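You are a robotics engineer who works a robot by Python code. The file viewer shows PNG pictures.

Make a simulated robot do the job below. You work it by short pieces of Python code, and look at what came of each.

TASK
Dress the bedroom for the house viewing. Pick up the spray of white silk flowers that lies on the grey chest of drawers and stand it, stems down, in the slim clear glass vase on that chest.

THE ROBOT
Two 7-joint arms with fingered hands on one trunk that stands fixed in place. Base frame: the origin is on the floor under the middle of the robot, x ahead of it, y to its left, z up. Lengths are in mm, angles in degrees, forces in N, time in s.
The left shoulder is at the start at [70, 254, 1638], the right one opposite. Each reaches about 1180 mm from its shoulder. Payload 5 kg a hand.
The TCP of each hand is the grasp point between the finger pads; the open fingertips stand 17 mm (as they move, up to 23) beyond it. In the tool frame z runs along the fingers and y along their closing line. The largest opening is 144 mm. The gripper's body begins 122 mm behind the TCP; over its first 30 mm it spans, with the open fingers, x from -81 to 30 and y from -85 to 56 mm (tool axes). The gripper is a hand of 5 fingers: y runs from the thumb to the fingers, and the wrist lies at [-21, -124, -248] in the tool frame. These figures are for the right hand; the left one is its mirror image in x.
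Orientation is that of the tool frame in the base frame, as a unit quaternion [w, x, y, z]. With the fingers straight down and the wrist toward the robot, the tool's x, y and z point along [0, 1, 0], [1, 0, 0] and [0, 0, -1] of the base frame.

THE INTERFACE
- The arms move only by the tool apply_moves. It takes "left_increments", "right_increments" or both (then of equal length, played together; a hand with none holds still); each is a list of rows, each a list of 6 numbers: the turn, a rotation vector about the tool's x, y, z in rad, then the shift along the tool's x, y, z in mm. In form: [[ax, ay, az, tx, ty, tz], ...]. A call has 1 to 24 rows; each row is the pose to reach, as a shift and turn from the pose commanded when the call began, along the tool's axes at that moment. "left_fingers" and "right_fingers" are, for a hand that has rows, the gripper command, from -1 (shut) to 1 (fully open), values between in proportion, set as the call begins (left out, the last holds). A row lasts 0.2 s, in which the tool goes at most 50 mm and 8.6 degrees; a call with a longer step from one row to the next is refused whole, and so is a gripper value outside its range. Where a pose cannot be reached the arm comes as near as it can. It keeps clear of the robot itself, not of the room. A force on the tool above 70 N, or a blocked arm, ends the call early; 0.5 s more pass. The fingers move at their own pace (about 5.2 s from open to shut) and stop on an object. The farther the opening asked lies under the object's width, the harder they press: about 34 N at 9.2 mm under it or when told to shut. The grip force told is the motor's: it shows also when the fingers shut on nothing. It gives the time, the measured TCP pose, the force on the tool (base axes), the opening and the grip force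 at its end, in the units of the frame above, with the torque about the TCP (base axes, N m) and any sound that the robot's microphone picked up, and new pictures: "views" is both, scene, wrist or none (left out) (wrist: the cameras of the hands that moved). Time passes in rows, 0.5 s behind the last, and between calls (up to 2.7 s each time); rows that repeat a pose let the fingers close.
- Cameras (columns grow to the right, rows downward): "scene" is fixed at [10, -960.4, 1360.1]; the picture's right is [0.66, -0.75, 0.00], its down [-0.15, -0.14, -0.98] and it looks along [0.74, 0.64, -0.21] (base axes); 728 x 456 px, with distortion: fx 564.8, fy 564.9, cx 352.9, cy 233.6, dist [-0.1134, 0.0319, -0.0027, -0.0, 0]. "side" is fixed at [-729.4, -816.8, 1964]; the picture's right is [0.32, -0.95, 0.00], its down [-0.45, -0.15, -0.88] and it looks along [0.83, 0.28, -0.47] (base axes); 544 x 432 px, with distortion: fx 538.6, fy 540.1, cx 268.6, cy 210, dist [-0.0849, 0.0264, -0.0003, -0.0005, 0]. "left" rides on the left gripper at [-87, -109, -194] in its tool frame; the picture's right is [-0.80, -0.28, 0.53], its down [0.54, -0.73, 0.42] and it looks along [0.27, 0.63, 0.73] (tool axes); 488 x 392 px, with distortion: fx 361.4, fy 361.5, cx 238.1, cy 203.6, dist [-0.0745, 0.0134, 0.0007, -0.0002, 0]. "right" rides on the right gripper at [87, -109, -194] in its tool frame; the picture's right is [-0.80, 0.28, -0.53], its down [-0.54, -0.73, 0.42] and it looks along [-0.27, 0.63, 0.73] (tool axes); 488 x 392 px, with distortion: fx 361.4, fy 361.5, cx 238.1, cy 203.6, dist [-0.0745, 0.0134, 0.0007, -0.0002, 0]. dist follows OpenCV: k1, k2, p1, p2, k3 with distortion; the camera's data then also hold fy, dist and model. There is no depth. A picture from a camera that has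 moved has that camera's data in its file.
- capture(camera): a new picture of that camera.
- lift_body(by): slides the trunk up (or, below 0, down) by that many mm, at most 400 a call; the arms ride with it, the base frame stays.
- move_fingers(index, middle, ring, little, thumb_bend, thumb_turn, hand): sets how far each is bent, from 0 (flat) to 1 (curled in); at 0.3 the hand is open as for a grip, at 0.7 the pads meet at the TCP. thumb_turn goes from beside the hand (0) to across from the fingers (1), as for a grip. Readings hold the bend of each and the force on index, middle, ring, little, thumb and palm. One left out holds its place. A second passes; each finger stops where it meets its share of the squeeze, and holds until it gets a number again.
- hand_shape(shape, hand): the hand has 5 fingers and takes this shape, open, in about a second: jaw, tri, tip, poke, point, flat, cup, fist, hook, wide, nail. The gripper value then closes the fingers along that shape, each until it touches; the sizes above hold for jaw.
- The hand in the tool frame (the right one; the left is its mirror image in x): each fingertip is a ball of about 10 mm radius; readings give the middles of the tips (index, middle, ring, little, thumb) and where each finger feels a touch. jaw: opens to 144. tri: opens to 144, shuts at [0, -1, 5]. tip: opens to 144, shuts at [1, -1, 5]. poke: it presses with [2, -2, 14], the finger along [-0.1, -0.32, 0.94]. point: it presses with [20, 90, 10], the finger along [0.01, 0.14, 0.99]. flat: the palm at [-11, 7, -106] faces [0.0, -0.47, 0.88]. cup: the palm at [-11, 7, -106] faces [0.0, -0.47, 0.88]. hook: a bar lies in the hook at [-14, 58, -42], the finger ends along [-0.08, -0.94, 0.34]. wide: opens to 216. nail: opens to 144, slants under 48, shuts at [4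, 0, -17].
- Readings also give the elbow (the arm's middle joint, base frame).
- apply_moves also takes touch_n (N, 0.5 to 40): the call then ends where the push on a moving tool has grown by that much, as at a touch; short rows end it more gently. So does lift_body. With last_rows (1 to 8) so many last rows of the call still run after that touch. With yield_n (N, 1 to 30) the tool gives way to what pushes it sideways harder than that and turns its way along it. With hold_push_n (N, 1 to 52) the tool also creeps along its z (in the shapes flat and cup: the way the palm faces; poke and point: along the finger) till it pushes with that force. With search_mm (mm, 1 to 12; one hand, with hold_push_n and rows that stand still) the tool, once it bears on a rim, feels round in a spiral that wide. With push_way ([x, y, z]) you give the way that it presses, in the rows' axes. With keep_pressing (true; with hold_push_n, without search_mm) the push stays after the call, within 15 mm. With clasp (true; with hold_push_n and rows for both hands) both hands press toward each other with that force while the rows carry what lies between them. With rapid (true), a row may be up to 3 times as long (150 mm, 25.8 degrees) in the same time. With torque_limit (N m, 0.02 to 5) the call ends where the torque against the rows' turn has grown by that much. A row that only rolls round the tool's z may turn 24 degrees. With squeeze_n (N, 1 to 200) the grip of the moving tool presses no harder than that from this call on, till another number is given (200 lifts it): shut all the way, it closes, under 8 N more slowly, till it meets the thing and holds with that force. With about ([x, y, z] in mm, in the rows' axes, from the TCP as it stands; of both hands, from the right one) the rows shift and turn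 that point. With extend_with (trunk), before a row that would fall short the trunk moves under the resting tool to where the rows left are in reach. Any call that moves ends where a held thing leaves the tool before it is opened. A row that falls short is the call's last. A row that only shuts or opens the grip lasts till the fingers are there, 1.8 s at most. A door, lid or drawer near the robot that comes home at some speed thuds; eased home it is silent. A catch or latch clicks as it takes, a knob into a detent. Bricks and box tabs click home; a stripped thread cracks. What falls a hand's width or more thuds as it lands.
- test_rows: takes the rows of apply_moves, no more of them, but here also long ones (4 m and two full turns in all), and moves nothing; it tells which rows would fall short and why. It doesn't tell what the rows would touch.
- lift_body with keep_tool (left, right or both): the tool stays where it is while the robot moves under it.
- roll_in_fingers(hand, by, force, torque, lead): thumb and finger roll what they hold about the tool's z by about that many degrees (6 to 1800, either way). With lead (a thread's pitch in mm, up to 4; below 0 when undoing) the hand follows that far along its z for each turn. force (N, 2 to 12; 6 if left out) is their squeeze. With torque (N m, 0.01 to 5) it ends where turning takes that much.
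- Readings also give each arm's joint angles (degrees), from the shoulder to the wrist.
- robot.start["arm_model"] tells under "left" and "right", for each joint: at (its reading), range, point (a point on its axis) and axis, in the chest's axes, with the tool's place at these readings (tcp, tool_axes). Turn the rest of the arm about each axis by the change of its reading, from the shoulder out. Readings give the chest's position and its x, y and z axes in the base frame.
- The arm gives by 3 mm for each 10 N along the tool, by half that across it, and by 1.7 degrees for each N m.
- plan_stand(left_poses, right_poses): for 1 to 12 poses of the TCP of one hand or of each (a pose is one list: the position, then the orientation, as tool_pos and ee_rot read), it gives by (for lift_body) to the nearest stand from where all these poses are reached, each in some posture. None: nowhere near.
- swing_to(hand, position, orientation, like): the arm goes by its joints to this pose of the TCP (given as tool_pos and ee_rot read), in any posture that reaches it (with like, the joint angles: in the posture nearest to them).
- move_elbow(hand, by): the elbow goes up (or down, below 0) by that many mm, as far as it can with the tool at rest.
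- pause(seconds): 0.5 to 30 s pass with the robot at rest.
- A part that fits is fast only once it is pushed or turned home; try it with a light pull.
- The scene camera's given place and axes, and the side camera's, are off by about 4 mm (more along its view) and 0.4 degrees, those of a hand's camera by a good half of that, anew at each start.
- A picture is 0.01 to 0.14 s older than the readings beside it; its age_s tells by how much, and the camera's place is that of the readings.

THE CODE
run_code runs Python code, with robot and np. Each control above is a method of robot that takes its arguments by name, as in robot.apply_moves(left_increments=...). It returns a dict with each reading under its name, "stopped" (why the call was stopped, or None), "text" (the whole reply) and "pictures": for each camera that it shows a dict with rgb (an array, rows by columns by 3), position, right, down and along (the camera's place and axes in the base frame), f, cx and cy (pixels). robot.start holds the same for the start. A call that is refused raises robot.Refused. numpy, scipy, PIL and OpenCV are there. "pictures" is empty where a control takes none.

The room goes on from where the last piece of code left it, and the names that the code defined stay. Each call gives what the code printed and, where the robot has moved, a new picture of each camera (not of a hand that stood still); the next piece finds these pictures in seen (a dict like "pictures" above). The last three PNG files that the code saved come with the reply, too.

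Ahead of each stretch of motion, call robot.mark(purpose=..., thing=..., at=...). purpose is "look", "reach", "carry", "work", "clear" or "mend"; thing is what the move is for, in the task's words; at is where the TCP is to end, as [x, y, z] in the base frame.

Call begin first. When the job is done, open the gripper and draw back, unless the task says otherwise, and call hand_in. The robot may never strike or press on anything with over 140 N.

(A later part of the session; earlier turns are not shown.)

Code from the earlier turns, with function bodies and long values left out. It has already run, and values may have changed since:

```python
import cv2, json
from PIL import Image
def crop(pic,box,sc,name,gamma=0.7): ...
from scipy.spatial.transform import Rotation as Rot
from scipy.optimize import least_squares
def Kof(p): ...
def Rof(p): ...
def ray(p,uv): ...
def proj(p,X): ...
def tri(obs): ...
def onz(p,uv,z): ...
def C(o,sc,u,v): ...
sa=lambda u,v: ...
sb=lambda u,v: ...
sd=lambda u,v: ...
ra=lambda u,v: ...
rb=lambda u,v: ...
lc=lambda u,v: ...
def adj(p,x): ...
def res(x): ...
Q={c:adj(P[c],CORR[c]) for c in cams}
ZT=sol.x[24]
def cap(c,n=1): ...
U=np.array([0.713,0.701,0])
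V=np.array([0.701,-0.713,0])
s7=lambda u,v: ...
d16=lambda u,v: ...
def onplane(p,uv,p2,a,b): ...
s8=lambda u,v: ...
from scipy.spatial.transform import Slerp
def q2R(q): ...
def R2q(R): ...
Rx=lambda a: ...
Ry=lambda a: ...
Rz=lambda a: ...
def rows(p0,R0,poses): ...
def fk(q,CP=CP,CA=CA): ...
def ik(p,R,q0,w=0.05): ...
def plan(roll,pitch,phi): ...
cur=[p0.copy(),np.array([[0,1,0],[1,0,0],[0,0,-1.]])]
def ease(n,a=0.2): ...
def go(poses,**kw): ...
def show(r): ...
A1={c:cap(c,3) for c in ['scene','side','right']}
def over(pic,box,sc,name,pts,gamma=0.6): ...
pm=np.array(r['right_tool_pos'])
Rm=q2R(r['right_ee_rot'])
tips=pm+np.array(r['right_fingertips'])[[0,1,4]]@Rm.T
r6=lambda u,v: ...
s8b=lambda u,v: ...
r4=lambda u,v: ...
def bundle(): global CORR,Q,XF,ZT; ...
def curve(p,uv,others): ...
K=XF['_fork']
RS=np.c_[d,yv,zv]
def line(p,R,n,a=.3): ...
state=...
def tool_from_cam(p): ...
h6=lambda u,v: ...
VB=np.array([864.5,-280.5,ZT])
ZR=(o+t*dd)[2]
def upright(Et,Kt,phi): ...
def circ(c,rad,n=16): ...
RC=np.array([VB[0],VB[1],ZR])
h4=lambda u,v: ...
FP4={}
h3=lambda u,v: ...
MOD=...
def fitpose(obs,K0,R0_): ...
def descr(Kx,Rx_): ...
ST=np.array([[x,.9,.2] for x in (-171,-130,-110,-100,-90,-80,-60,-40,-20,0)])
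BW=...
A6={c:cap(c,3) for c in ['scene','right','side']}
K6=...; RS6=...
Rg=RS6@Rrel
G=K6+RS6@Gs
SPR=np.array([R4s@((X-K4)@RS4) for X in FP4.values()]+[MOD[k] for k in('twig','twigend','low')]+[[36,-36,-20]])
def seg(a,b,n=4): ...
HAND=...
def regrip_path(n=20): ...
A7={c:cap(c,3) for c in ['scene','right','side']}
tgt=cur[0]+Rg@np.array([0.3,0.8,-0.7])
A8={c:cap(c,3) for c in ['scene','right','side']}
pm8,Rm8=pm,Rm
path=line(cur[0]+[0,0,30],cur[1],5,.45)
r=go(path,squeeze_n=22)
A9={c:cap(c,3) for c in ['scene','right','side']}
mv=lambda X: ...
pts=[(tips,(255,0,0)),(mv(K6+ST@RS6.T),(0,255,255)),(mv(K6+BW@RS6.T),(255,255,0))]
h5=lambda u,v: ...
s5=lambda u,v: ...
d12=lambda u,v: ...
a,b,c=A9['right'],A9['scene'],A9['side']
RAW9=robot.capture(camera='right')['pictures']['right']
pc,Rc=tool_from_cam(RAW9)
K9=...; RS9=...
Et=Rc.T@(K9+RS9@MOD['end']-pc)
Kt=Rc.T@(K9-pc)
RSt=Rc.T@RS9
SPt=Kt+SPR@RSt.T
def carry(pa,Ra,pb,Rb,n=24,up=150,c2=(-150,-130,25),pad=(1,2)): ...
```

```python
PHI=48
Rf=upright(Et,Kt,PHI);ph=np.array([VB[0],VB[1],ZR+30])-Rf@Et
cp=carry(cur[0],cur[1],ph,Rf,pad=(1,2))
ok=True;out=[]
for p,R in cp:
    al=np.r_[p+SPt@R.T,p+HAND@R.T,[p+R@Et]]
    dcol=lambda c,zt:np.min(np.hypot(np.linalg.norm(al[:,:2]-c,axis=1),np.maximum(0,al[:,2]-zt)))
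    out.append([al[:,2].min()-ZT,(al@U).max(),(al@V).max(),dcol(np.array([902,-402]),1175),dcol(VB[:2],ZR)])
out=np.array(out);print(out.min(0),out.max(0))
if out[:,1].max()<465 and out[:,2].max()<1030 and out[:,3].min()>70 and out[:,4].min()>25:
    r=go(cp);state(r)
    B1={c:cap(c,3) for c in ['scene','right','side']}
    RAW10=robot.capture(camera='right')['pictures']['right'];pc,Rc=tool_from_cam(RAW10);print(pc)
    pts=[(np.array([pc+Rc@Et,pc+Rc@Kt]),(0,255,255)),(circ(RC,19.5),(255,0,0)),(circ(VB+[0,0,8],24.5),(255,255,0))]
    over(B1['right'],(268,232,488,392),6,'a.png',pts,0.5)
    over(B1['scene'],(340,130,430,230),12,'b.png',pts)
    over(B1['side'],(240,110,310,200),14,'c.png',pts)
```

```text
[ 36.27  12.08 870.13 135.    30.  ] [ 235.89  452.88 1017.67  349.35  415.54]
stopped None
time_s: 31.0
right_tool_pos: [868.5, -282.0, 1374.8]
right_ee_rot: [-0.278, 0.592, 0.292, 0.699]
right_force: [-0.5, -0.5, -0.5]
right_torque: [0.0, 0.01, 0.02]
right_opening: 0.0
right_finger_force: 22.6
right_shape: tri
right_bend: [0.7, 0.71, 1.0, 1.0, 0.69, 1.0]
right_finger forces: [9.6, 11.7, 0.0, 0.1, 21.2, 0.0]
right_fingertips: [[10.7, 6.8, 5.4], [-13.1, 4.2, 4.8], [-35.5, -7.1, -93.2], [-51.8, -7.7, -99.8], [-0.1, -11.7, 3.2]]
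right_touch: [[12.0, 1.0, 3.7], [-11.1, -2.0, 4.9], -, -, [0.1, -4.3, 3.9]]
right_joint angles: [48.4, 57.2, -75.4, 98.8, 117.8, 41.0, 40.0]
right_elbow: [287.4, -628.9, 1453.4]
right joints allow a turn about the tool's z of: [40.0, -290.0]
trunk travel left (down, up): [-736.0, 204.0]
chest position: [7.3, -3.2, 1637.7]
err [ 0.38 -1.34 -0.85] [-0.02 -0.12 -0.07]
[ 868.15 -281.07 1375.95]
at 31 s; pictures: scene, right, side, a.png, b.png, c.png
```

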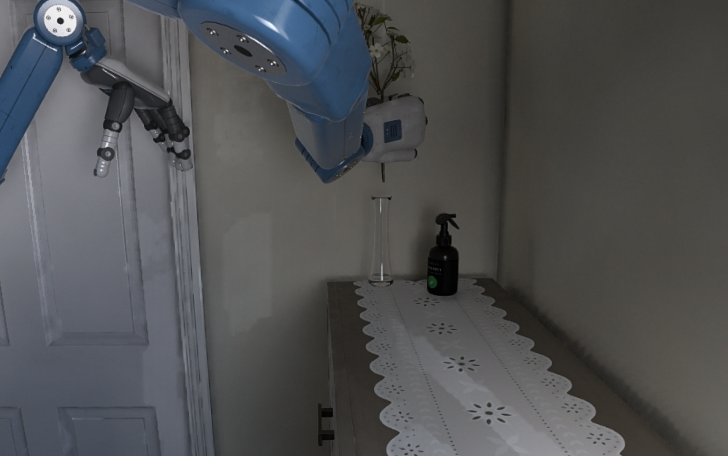

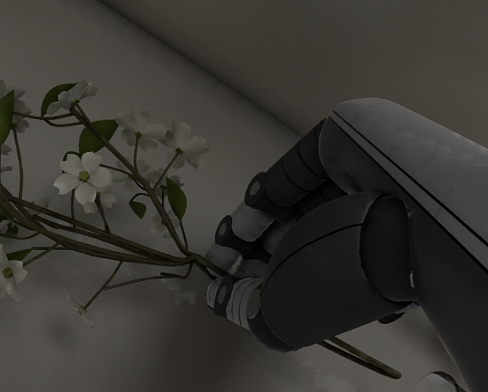

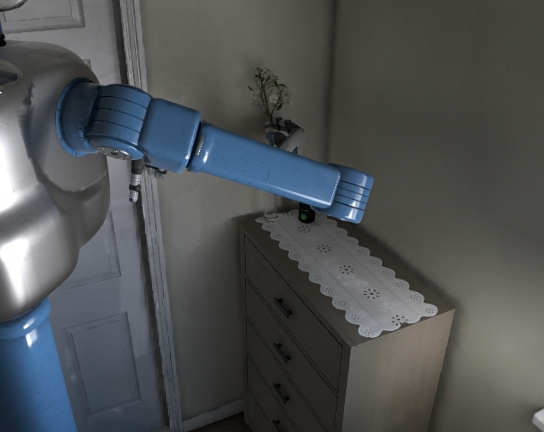

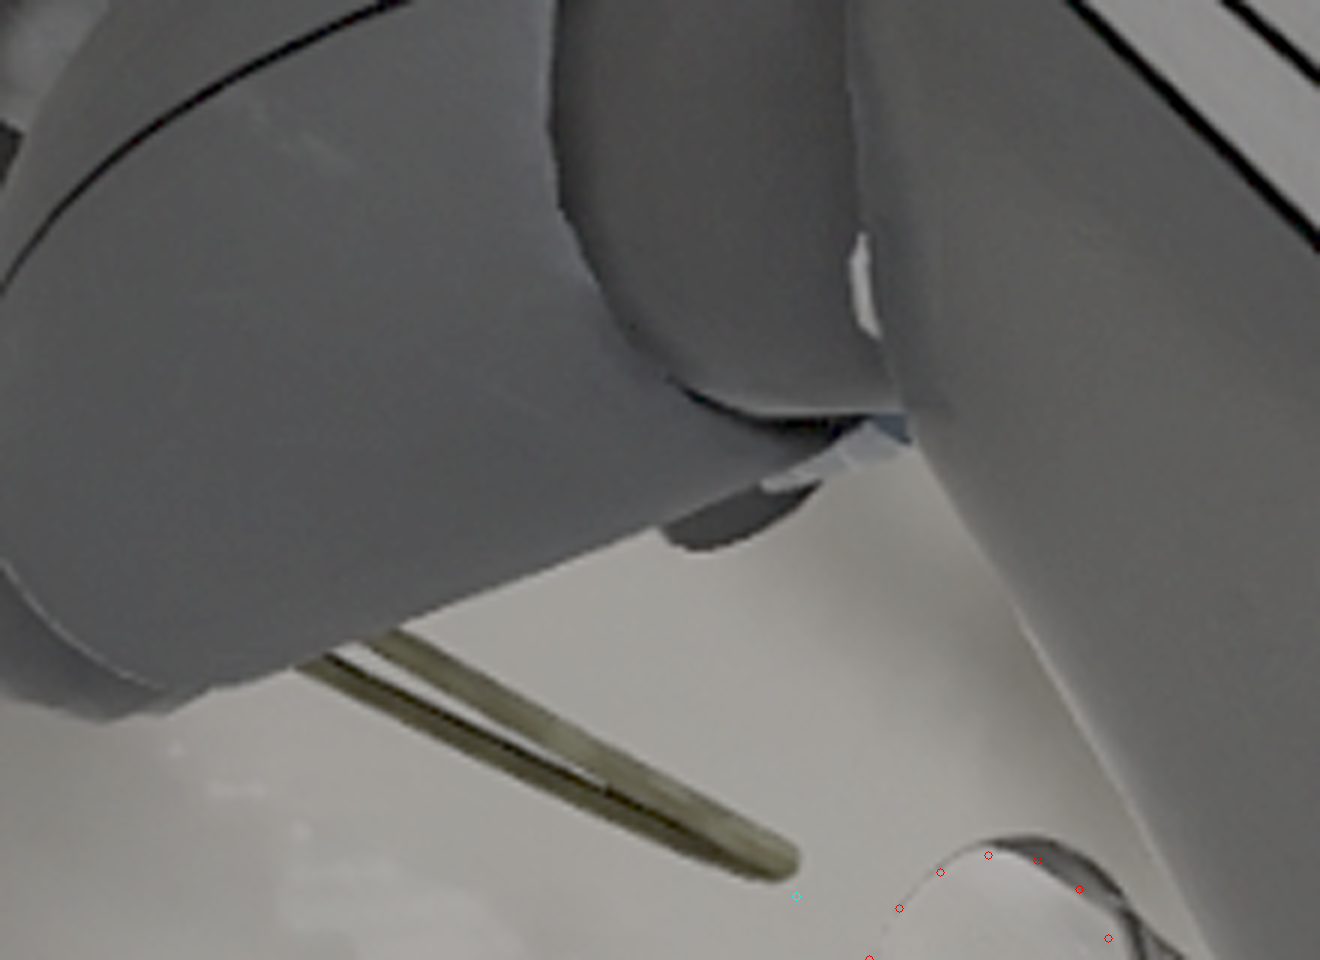

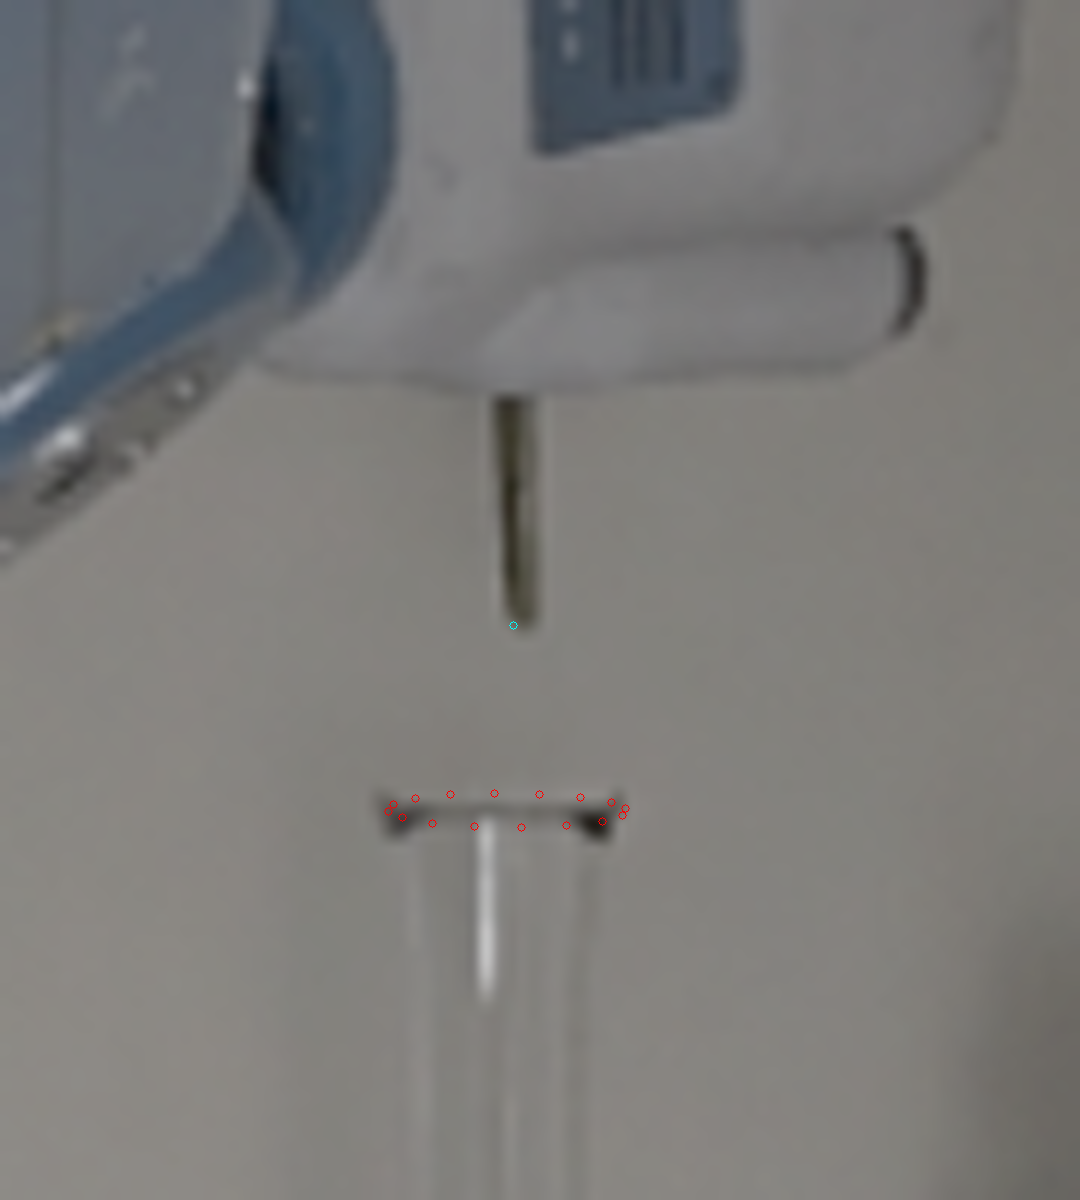

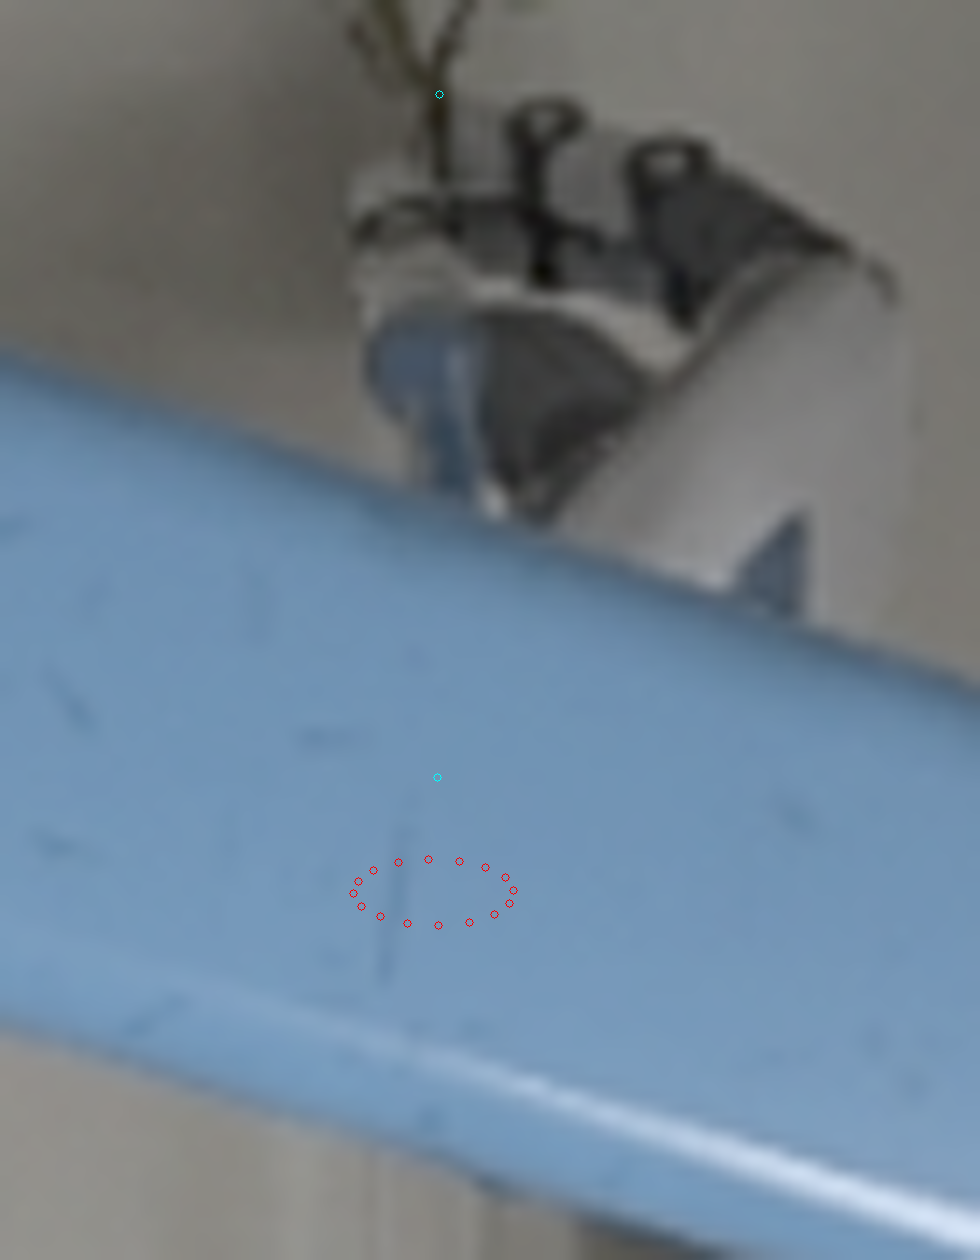

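```python
B1={c:cap(c,8) for c in ['scene','right','left']}
def cropn(pic,box,sc,name,pts=()):
    im=pic['rgb'][box[1]:box[3],box[0]:box[2]].astype(float);lo,hi=np.percentile(im,[.5,99.5]);im=np.clip((im-lo)/(hi-lo),0,1)
    q=dict(pic);q['rgb']=pic['rgb'].copy();q['rgb'][box[1]:box[3],box[0]:box[2]]=(255*im).astype(np.uint8);over(q,box,sc,name,pts,1.0)
g6=lambda u,v:C((268,232),6,u,v);s12=lambda u,v:C((340,130),12,u,v)
a,b=B1['right'],B1['scene']
E10,e=tri([(a,g6(793,870)),(b,s12(521,628))]);print('E',E10,e,Rc.T@(E10-pc),Et)
edge=np.array([g6(*u) for u in [(880,940),(900,905),(935,868),(990,840),(1030,835),(1070,848),(1105,875),(1130,908),(1145,950)]])
def f(x):
    cc=circ(x[:3],x[3],360);u=proj(a,cc);ctr=proj(a,x[:3]);o=[]
    for p in edge:
        i=np.argmin(np.linalg.norm(u-p,axis=1));t=u[(i+1)%360]-u[i-1];n=np.array([t[1],-t[0]])/np.linalg.norm(t);o.append((p-u[i])@n)
    u=proj(b,cc)
    return np.r_[o,3*(u[:,0].min()-s12(378,800)[0]),3*(u[:,0].max()-s12(624,798)[0]),3*(proj(b,x[:3])[1]-s12(500,800)[1])]
s=least_squares(f,np.r_[RC,20.],diff_step=1e-4);print('rim',s.x,s.fun)
RIM=s.x[:3]
pts=[(circ(RIM,s.x[3]),(255,0,0)),(np.array([E10]),(0,255,255)),(circ(np.r_[RIM[:2],ZT+8],25),(255,255,0)),(np.array([np.r_[RIM[:2],ZT+h] for h in range(0,180,15)]),(0,255,0))]
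cropn(a,(378,342,488,392),12,'a.png',pts[:2]);cropn(b,(358,170,406,294),10,'b.png',pts);cropn(B1['left'],(350,0,430,80),14,'c.png',pts)
```

```text
E [ 867.5  -282.63 1232.36] [ 0.01  0.3   0.79 -0.38] [-141.74  -10.92  -20.22] [-141.56  -13.85  -20.8 ]
rim [ 860.06 -283.39 1204.83   20.71] [-0.27 -0.38 -0.41 -0.38 -0.58 -0.19 -0.01 -0.28 -0.31 -0.28  1.93 -0.86]
at 31 s; pictures: a.png, b.png, c.png
```

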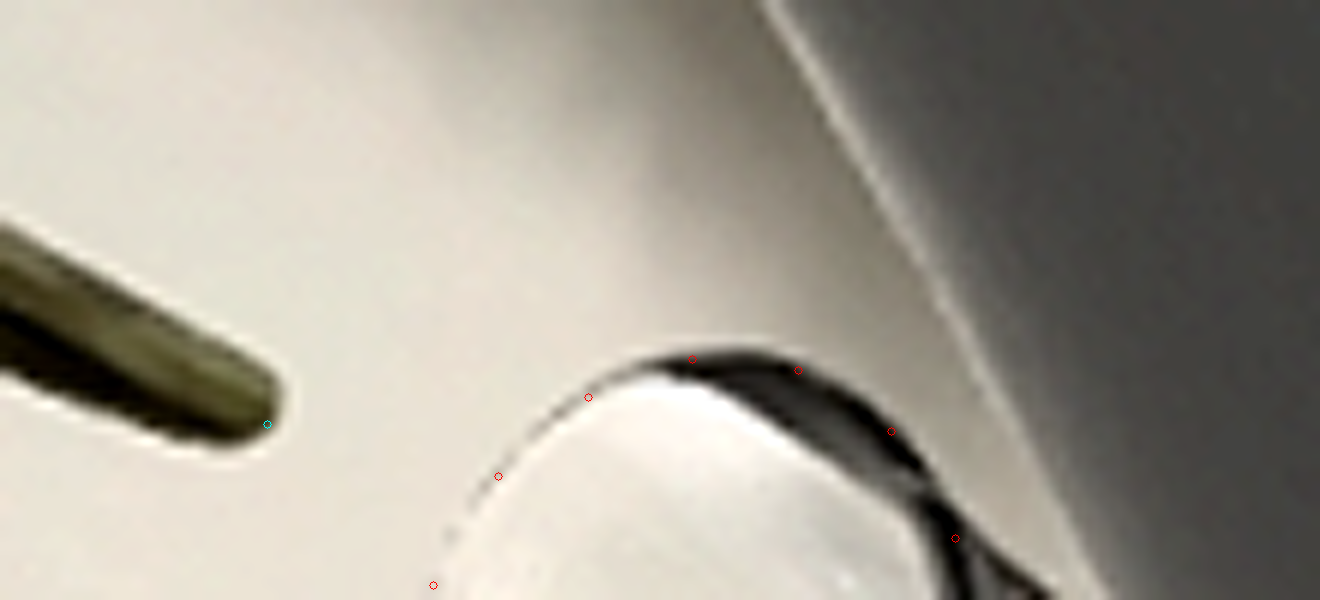

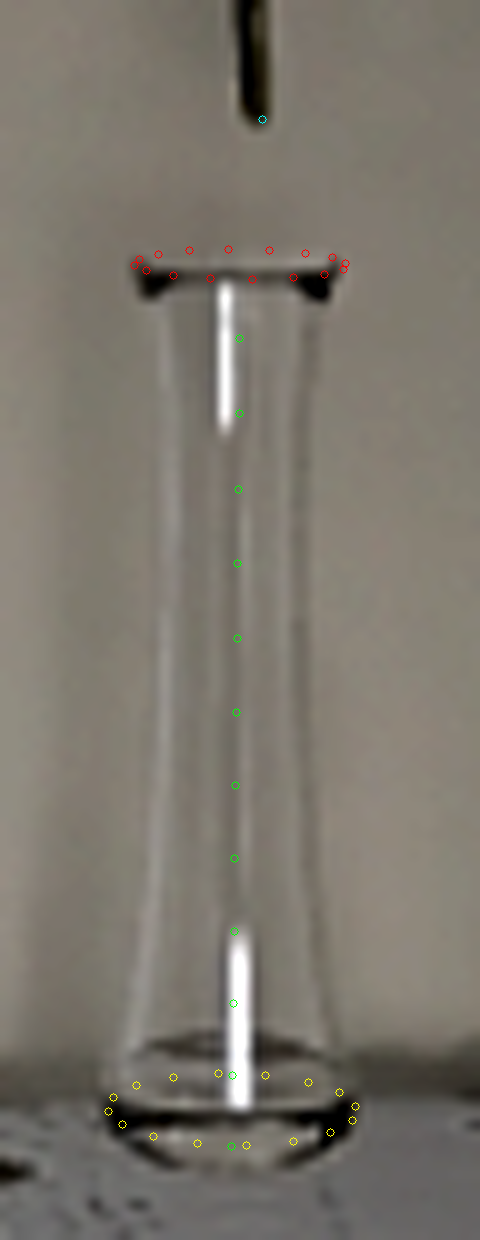

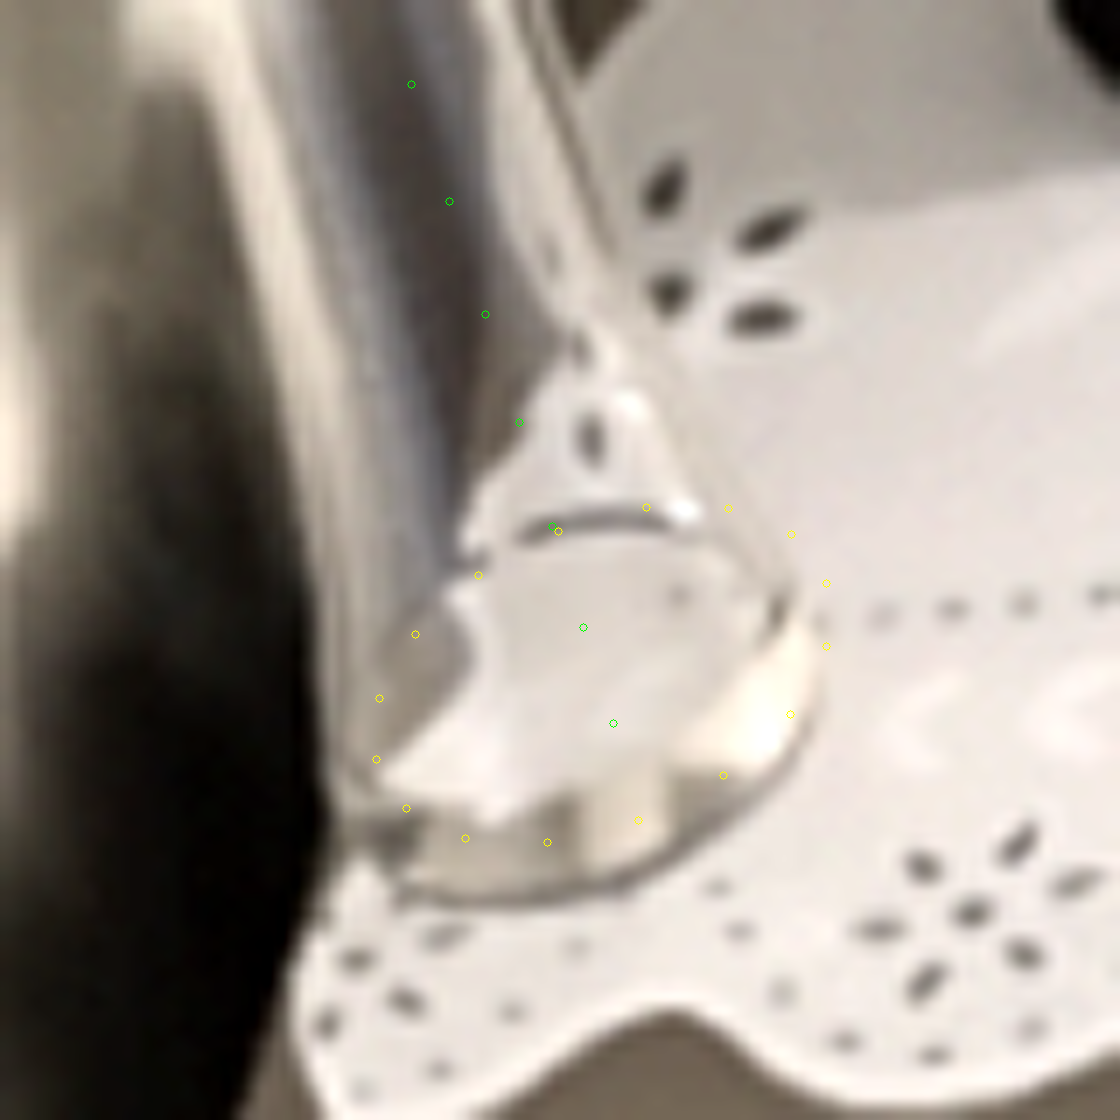

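```python
Et=Rc.T@(E10-pc);Kt=np.array([28.5,-0.9,1.6])
dep=np.array([np.cos(np.radians(38.5)),np.sin(np.radians(38.5)),0]);rgt=np.array([dep[1],-dep[0],0])
AX=E10-2.8*dep-2.6*rgt;AX[2]=1203.5;print('axis',AX)
Rf=upright(Et,Kt,PHI)
bow=Rf@(RSt@np.array([0,-5.8,3.0]));bow[2]=0;bow/=np.linalg.norm(bow);print('bow',bow)
p1=AX-2.5*bow+[0,0,-20]-Rf@Et
n=8;ss=np.clip(ease(n,.3),0,1);sl=Slerp([0,1],Rot.from_matrix([cur[1],Rf]))
path=[(np.r_[cur[0][:2]+(p1-cur[0])[:2]*min(1,s*2.5),cur[0][2]+(p1[2]-cur[0][2])*s],sl(min(1,s*2.5)).as_matrix()) for s in ss]
r=go(path,touch_n=3);state(r)
B2={c:cap(c,8) for c in ['scene','right','left']}
pc,Rc=tool_from_cam(robot.capture(camera='right')['pictures']['right']);print(pc,p1)
pts=[(circ(AX,20.3),(255,0,0)),(np.array([pc+Rc@Et,pc+Rc@Kt]),(0,255,255)),(np.array([AX]),(0,255,0))]
cropn(B2['right'],(310,302,450,392),10,'a.png',pts);cropn(B2['scene'],(358,170,406,294),10,'b.png',pts)
```

```text
axis [ 863.69 -282.34 1203.5 ]
bow [0.65 0.76 0.  ]
stopped None
time_s: 33.7
right_tool_pos: [864.9, -284.8, 1326.9]
right_ee_rot: [-0.283, 0.595, 0.284, 0.697]
right_force: [-0.9, 0.4, -0.8]
right_torque: [-0.03, -0.01, 0.01]
right_opening: 0.0
right_finger_force: 22.1
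right_shape: tri
right_bend: [0.7, 0.71, 1.0, 1.0, 0.69, 1.0]
right_finger forces: [9.2, 11.6, 0.1, 0.0, 20.6, 0.1]
right_fingertips: [[11.7, 7.1, 5.7], [-13.1, 4.2, 4.8], [-35.5, -7.1, -93.2], [-51.8, -7.7, -99.8], [-0.1, -11.7, 3.2]]
right_touch: [[13.0, 1.4, 3.6], [-12.1, -2.1, 5.4], -, -, [-0.3, -4.4, 4.4]]
right_joint angles: [46.0, 55.3, -76.8, 94.7, 112.4, 42.4, 45.8]
right_elbow: [287.4, -620.3, 1439.3]
right joints allow a turn about the tool's z of: [190.0, -360.0]
trunk travel left (down, up): [-736.0, 204.0]
chest position: [7.2, -3.2, 1638.1]
err [-0.41 -0.35 -0.15] [ 0.15 -0.2  -0.39]
[ 866.7  -283.83 1327.54] [ 865.31 -284.45 1327.05]
at 34 s; pictures: scene, right, side, a.png, b.png
```

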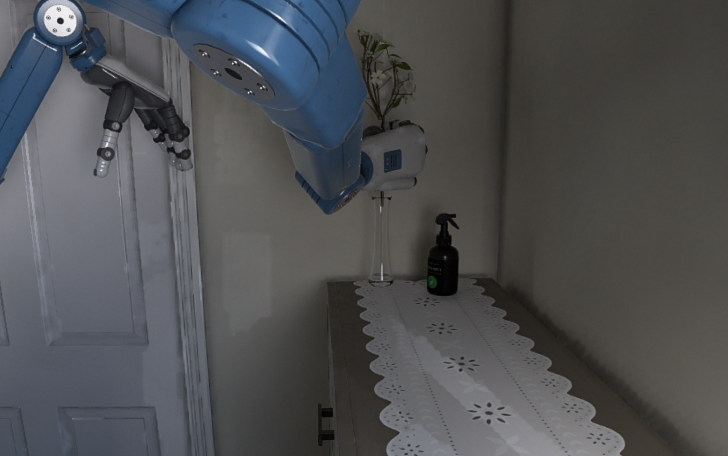

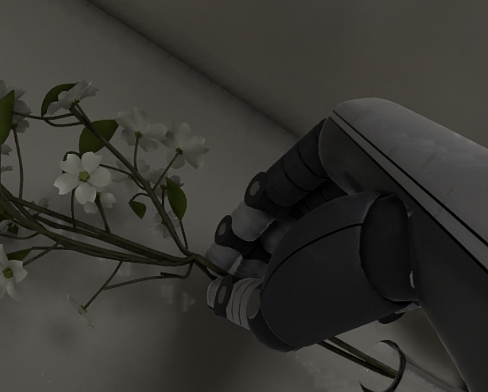

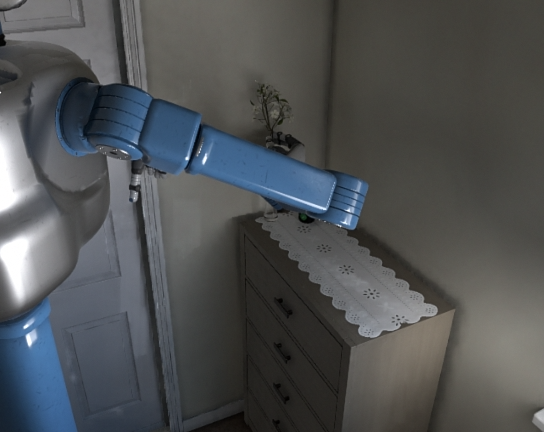

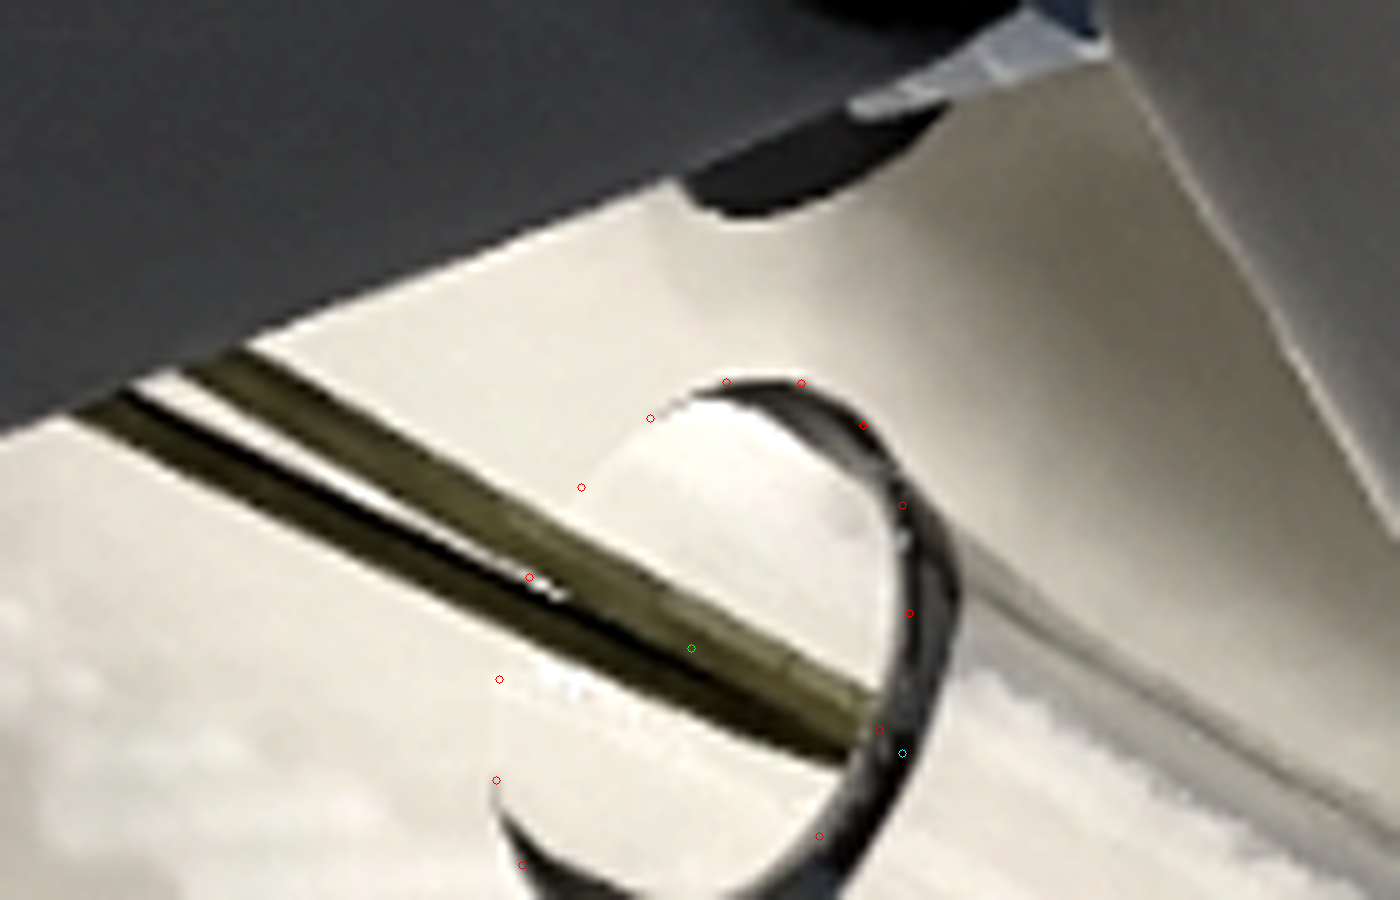

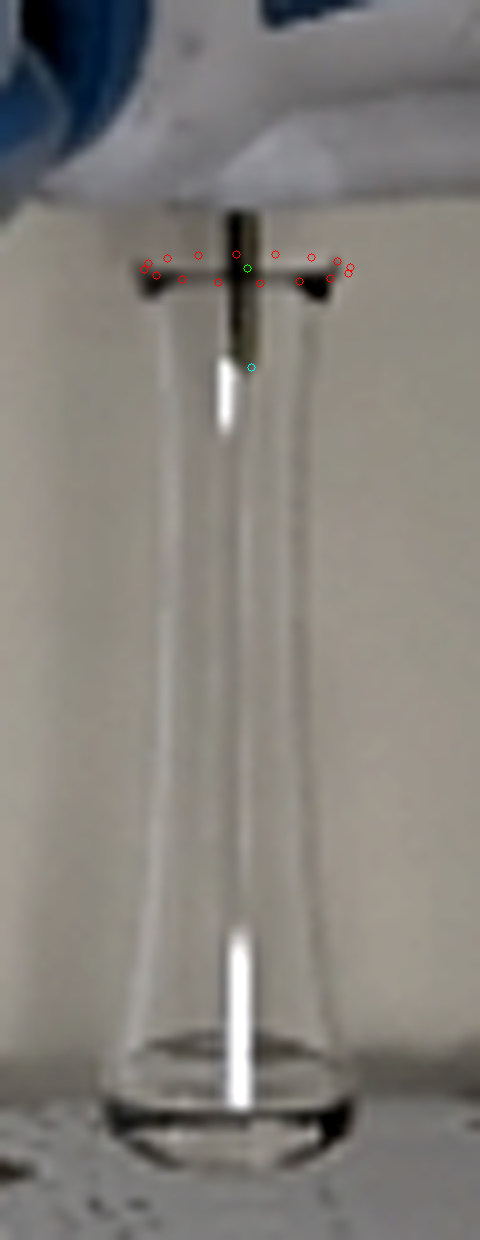

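```python
names=list(FP4)+['twig','twigend','low','tw']
UP=Rz(-PHI)@Rf   # tool -> (forward,left,up)
for nme,X in sorted(zip(names,SPt),key=lambda t:t[1][0]): print(nme,X.round(),'fwd,left,up',(UP@X).round())
def label(pic,box,sc,name,Xs,nm,g=.6):
    im=pic['rgb'][box[1]:box[3],box[0]:box[2]];im=(255*(im/255.)**g).astype(np.uint8);im=cv2.resize(im,None,fx=sc,fy=sc,interpolation=cv2.INTER_CUBIC)
    for uv,t in zip(proj(pic,Xs),nm):
        c=(int((uv[0]-box[0]+.5)*sc),int((uv[1]-box[1]+.5)*sc));cv2.circle(im,c,4,(255,0,0),1);cv2.putText(im,t,(c[0]+5,c[1]),0,.55,(255,255,0),1)
    Image.fromarray(im).save(name)
label(A7['right'],(0,70,250,350),5,'a.png',K6+SPR@RS6.T,names)
label(dict(A1['right'],**{k:Q['right1'][k] for k in('position','right','down','along')}),(0,130,220,330),6,'b.png',K+SPR@RS.T,names)
label(A6['right'],(0,110,160,260),8,'c.png',K6+SPR@RS6.T,names)
```

```text
twig [26. -6. 24.] fwd,left,up [21.  7. 28.]
twigend [35. -4. 36.] fwd,left,up [31.  6. 39.]
low [50. 26. 21.] fwd,left,up [ 14. -23.  53.]
leaf4 [56. 29. -4.] fwd,left,up [-11. -26.  56.]
tw [ 64. -33.  28.] fwd,left,up [20. 36. 65.]
up1 [ 67. -49.  37.] fwd,left,up [29. 53. 68.]
a [ 70.  50. -21.] fwd,left,up [-30. -46.  70.]
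e [94. 14. 24.] fwd,left,up [12. -8. 97.]
b [ 97.  46. -16.] fwd,left,up [-29. -40.  97.]
mid [104. -20. -35.] fwd,left,up [-47.  26.  97.]
up2 [110. -59.  14.] fwd,left,up [  0.  65. 107.]
leaf2 [116.  45.   3.] fwd,left,up [-12. -38. 118.]
leaf3 [118.  32.  26.] fwd,left,up [ 11. -25. 122.]
near [132.  14. -38.] fwd,left,up [-54.  -7. 126.]
leaftip [141. -64.  35.] fwd,left,up [ 17.  72. 140.]
leaf [158.  -0. -15.] fwd,left,up [-35.   9. 154.]
f [166.   4. -20.] fwd,left,up [-41.   6. 162.]
c [172. -33.  40.] fwd,left,up [ 18.  43. 173.]
far [178. -33. -31.] fwd,left,up [-53.  44. 171.]
d [181. -31.  23.] fwd,left,up [  1.  42. 180.]
far2 [187. -46. -19.] fwd,left,up [-42.  57. 180.]
at 34 s; pictures: a.png, b.png, c.png
```

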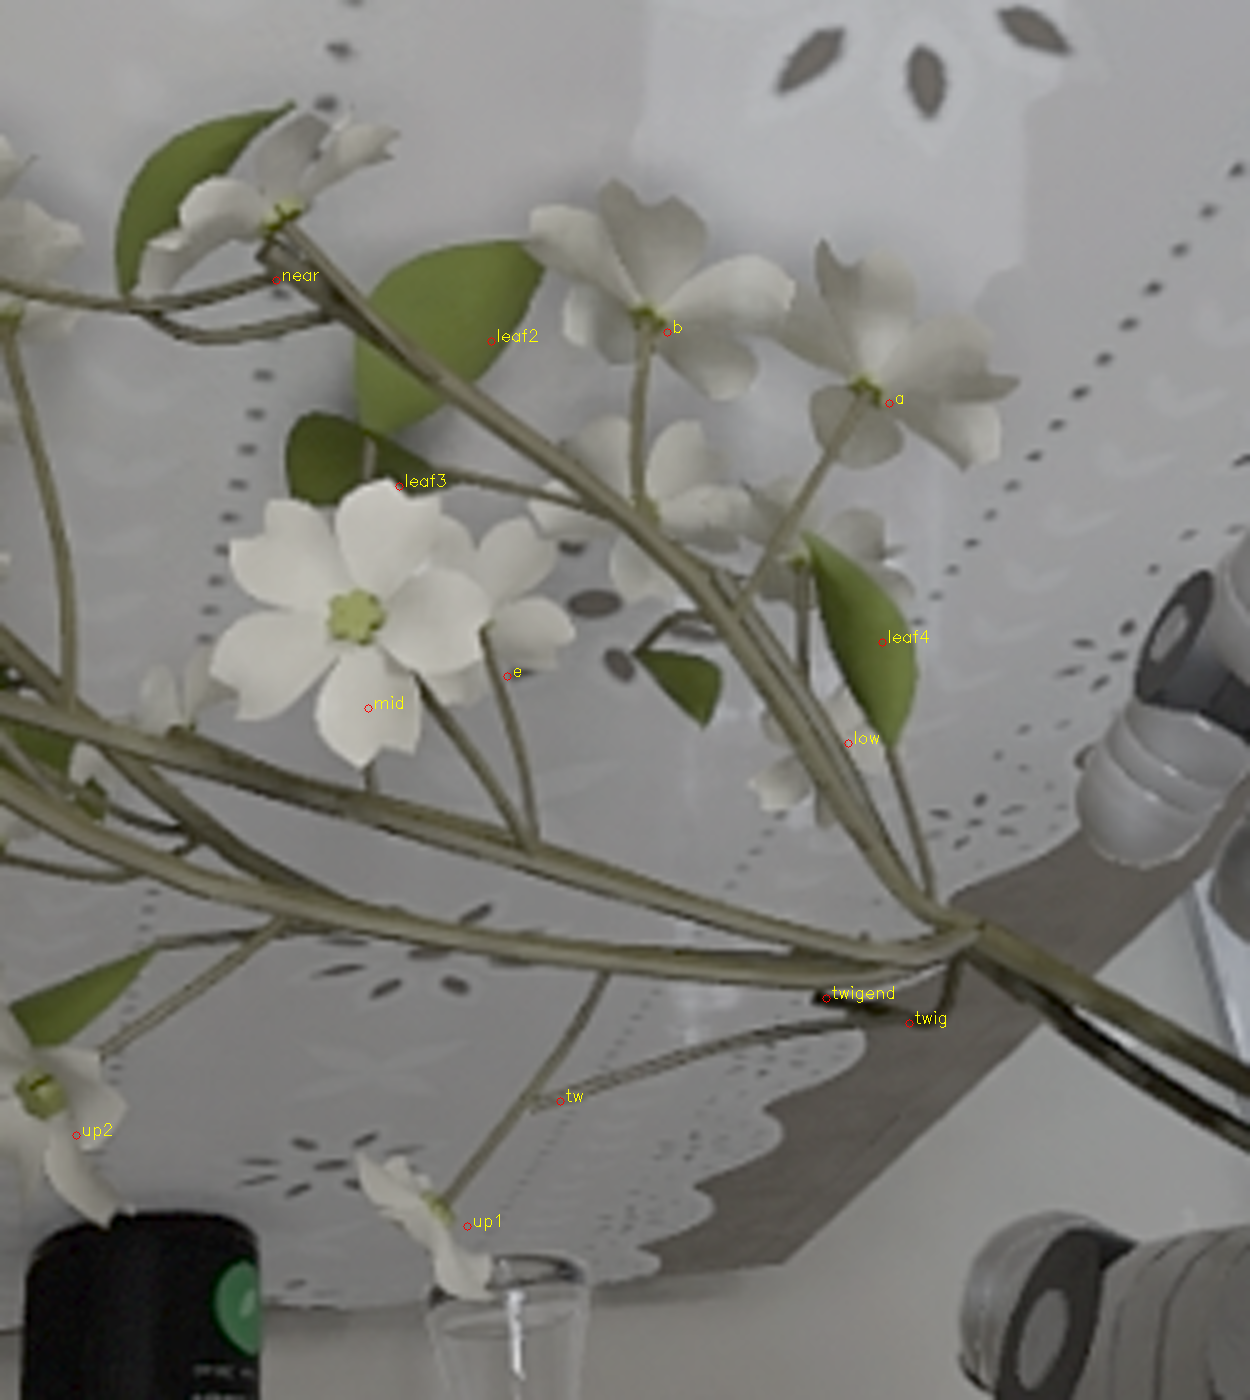

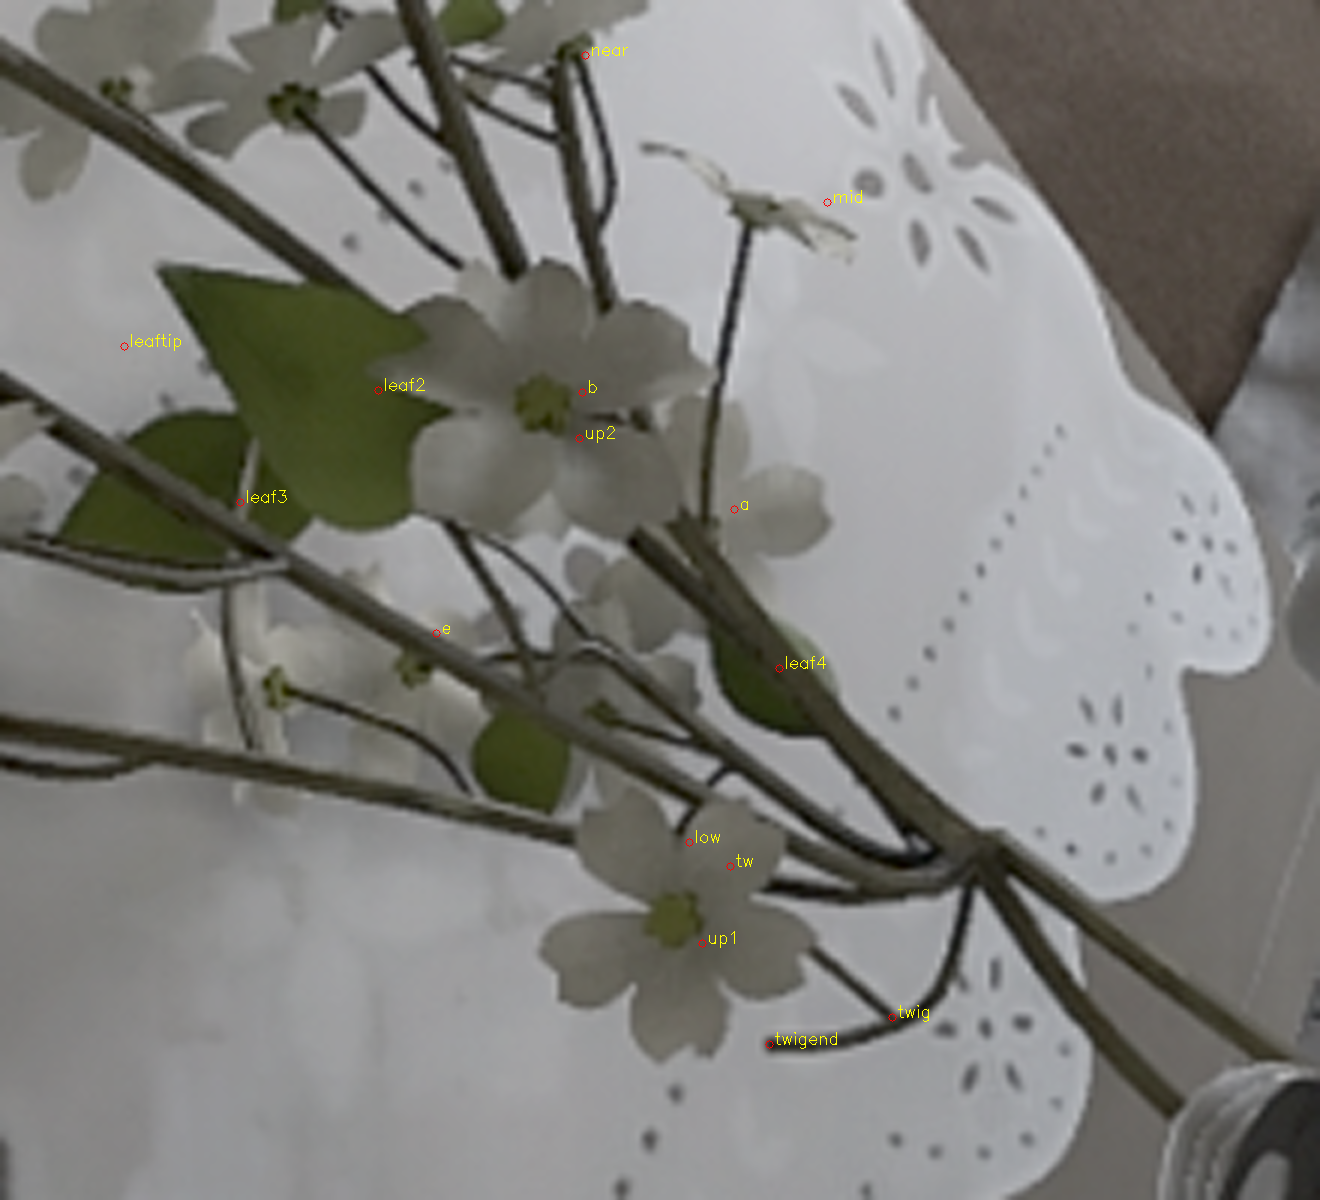

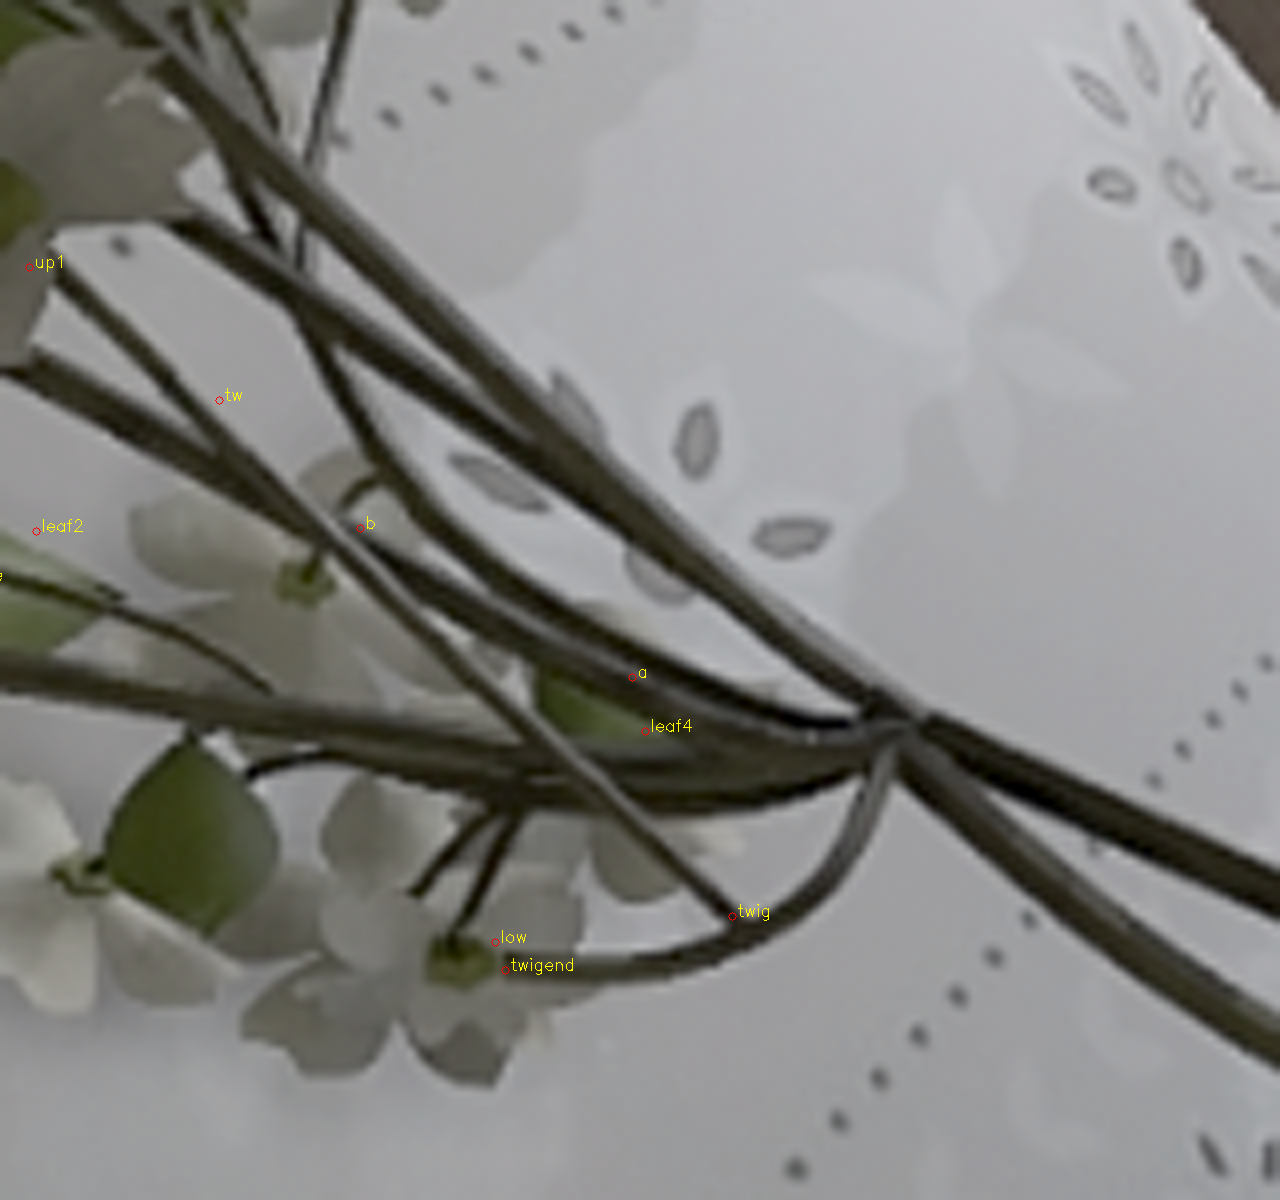

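```python
Et=Et+Rf.T@(2.4*dep-np.array([0,0,0.7]))
AX=AX-1.2*dep-1.0*rgt;AX[2]=1204.3;print(AX,Et)
Rf=upright(Et,Kt,PHI)
p2=AX-5.7*bow-Rf@Et;p2[2]=1239;print(p2,cur[0])
n=18;ss=np.clip(ease(n,.12),0,1);sl=Slerp([0,1],Rot.from_matrix([cur[1],Rf]))
path=[(np.r_[cur[0][:2]+(p2-cur[0])[:2]*min(1,s*2.5),cur[0][2]+(p2[2]-cur[0][2])*s],sl(min(1,s*2.5)).as_matrix()) for s in ss]
r=go(path,touch_n=3);state(r)
B3={c:cap(c,8) for c in ['scene','right','left','side']}
pc,Rc=tool_from_cam(robot.capture(camera='right')['pictures']['right']);print(pc,p2)
pts=[(circ(AX,20.3),(255,0,0)),(np.array([pc+Rc@Et,pc+Rc@Kt]),(0,255,255)),(np.array([AX]),(0,255,0)),(np.array([AX-[0,0,h] for h in range(0,180,20)]),(0,255,0))]
cropn(B3['right'],(160,222,460,392),5,'a.png',pts);cropn(B3['scene'],(340,190,480,300),9,'b.png',pts);cropn(B3['left'],(350,0,430,80),14,'c.png',[])
```

```text
[ 862.13 -282.3  1204.3 ] [-142.76  -10.58  -17.96]
[ 861.35 -287.08 1239.  ] [ 865.31 -284.45 1327.05]
stopped None
time_s: 38.0
right_tool_pos: [863.2, -286.7, 1238.7]
right_ee_rot: [-0.282, 0.601, 0.286, 0.691]
right_force: [0.2, -1.3, -0.5]
right_torque: [-0.02, -0.02, 0.03]
right_opening: 0.0
right_finger_force: 21.7
right_shape: tri
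right_bend: [0.7, 0.71, 1.0, 1.0, 0.69, 1.0]
right_finger forces: [9.2, 11.7, 0.0, 0.1, 20.6, 0.1]
right_fingertips: [[11.7, 7.1, 5.7], [-13.1, 4.2, 4.8], [-35.5, -7.1, -93.2], [-51.8, -7.7, -99.8], [-0.1, -11.7, 3.2]]
right_touch: [[12.2, 0.3, 3.8], [-12.2, -2.5, 5.3], -, -, [-0.4, -3.8, 3.9]]
right_joint angles: [42.0, 50.5, -78.5, 85.1, 102.8, 44.7, 54.4]
right_elbow: [292.6, -593.7, 1402.4]
right joints allow a turn about the tool's z of: [200.0, -110.0]
trunk travel left (down, up): [-736.0, 204.0]
chest position: [6.0, -3.8, 1640.3]
err [ 1.85  0.38 -0.3 ] [ 0.02 -0.04 -0.35]
[ 861.7  -287.03 1239.45] [ 861.35 -287.08 1239.  ]
at 38 s; pictures: scene, right, side, a.png, b.png, c.png
```

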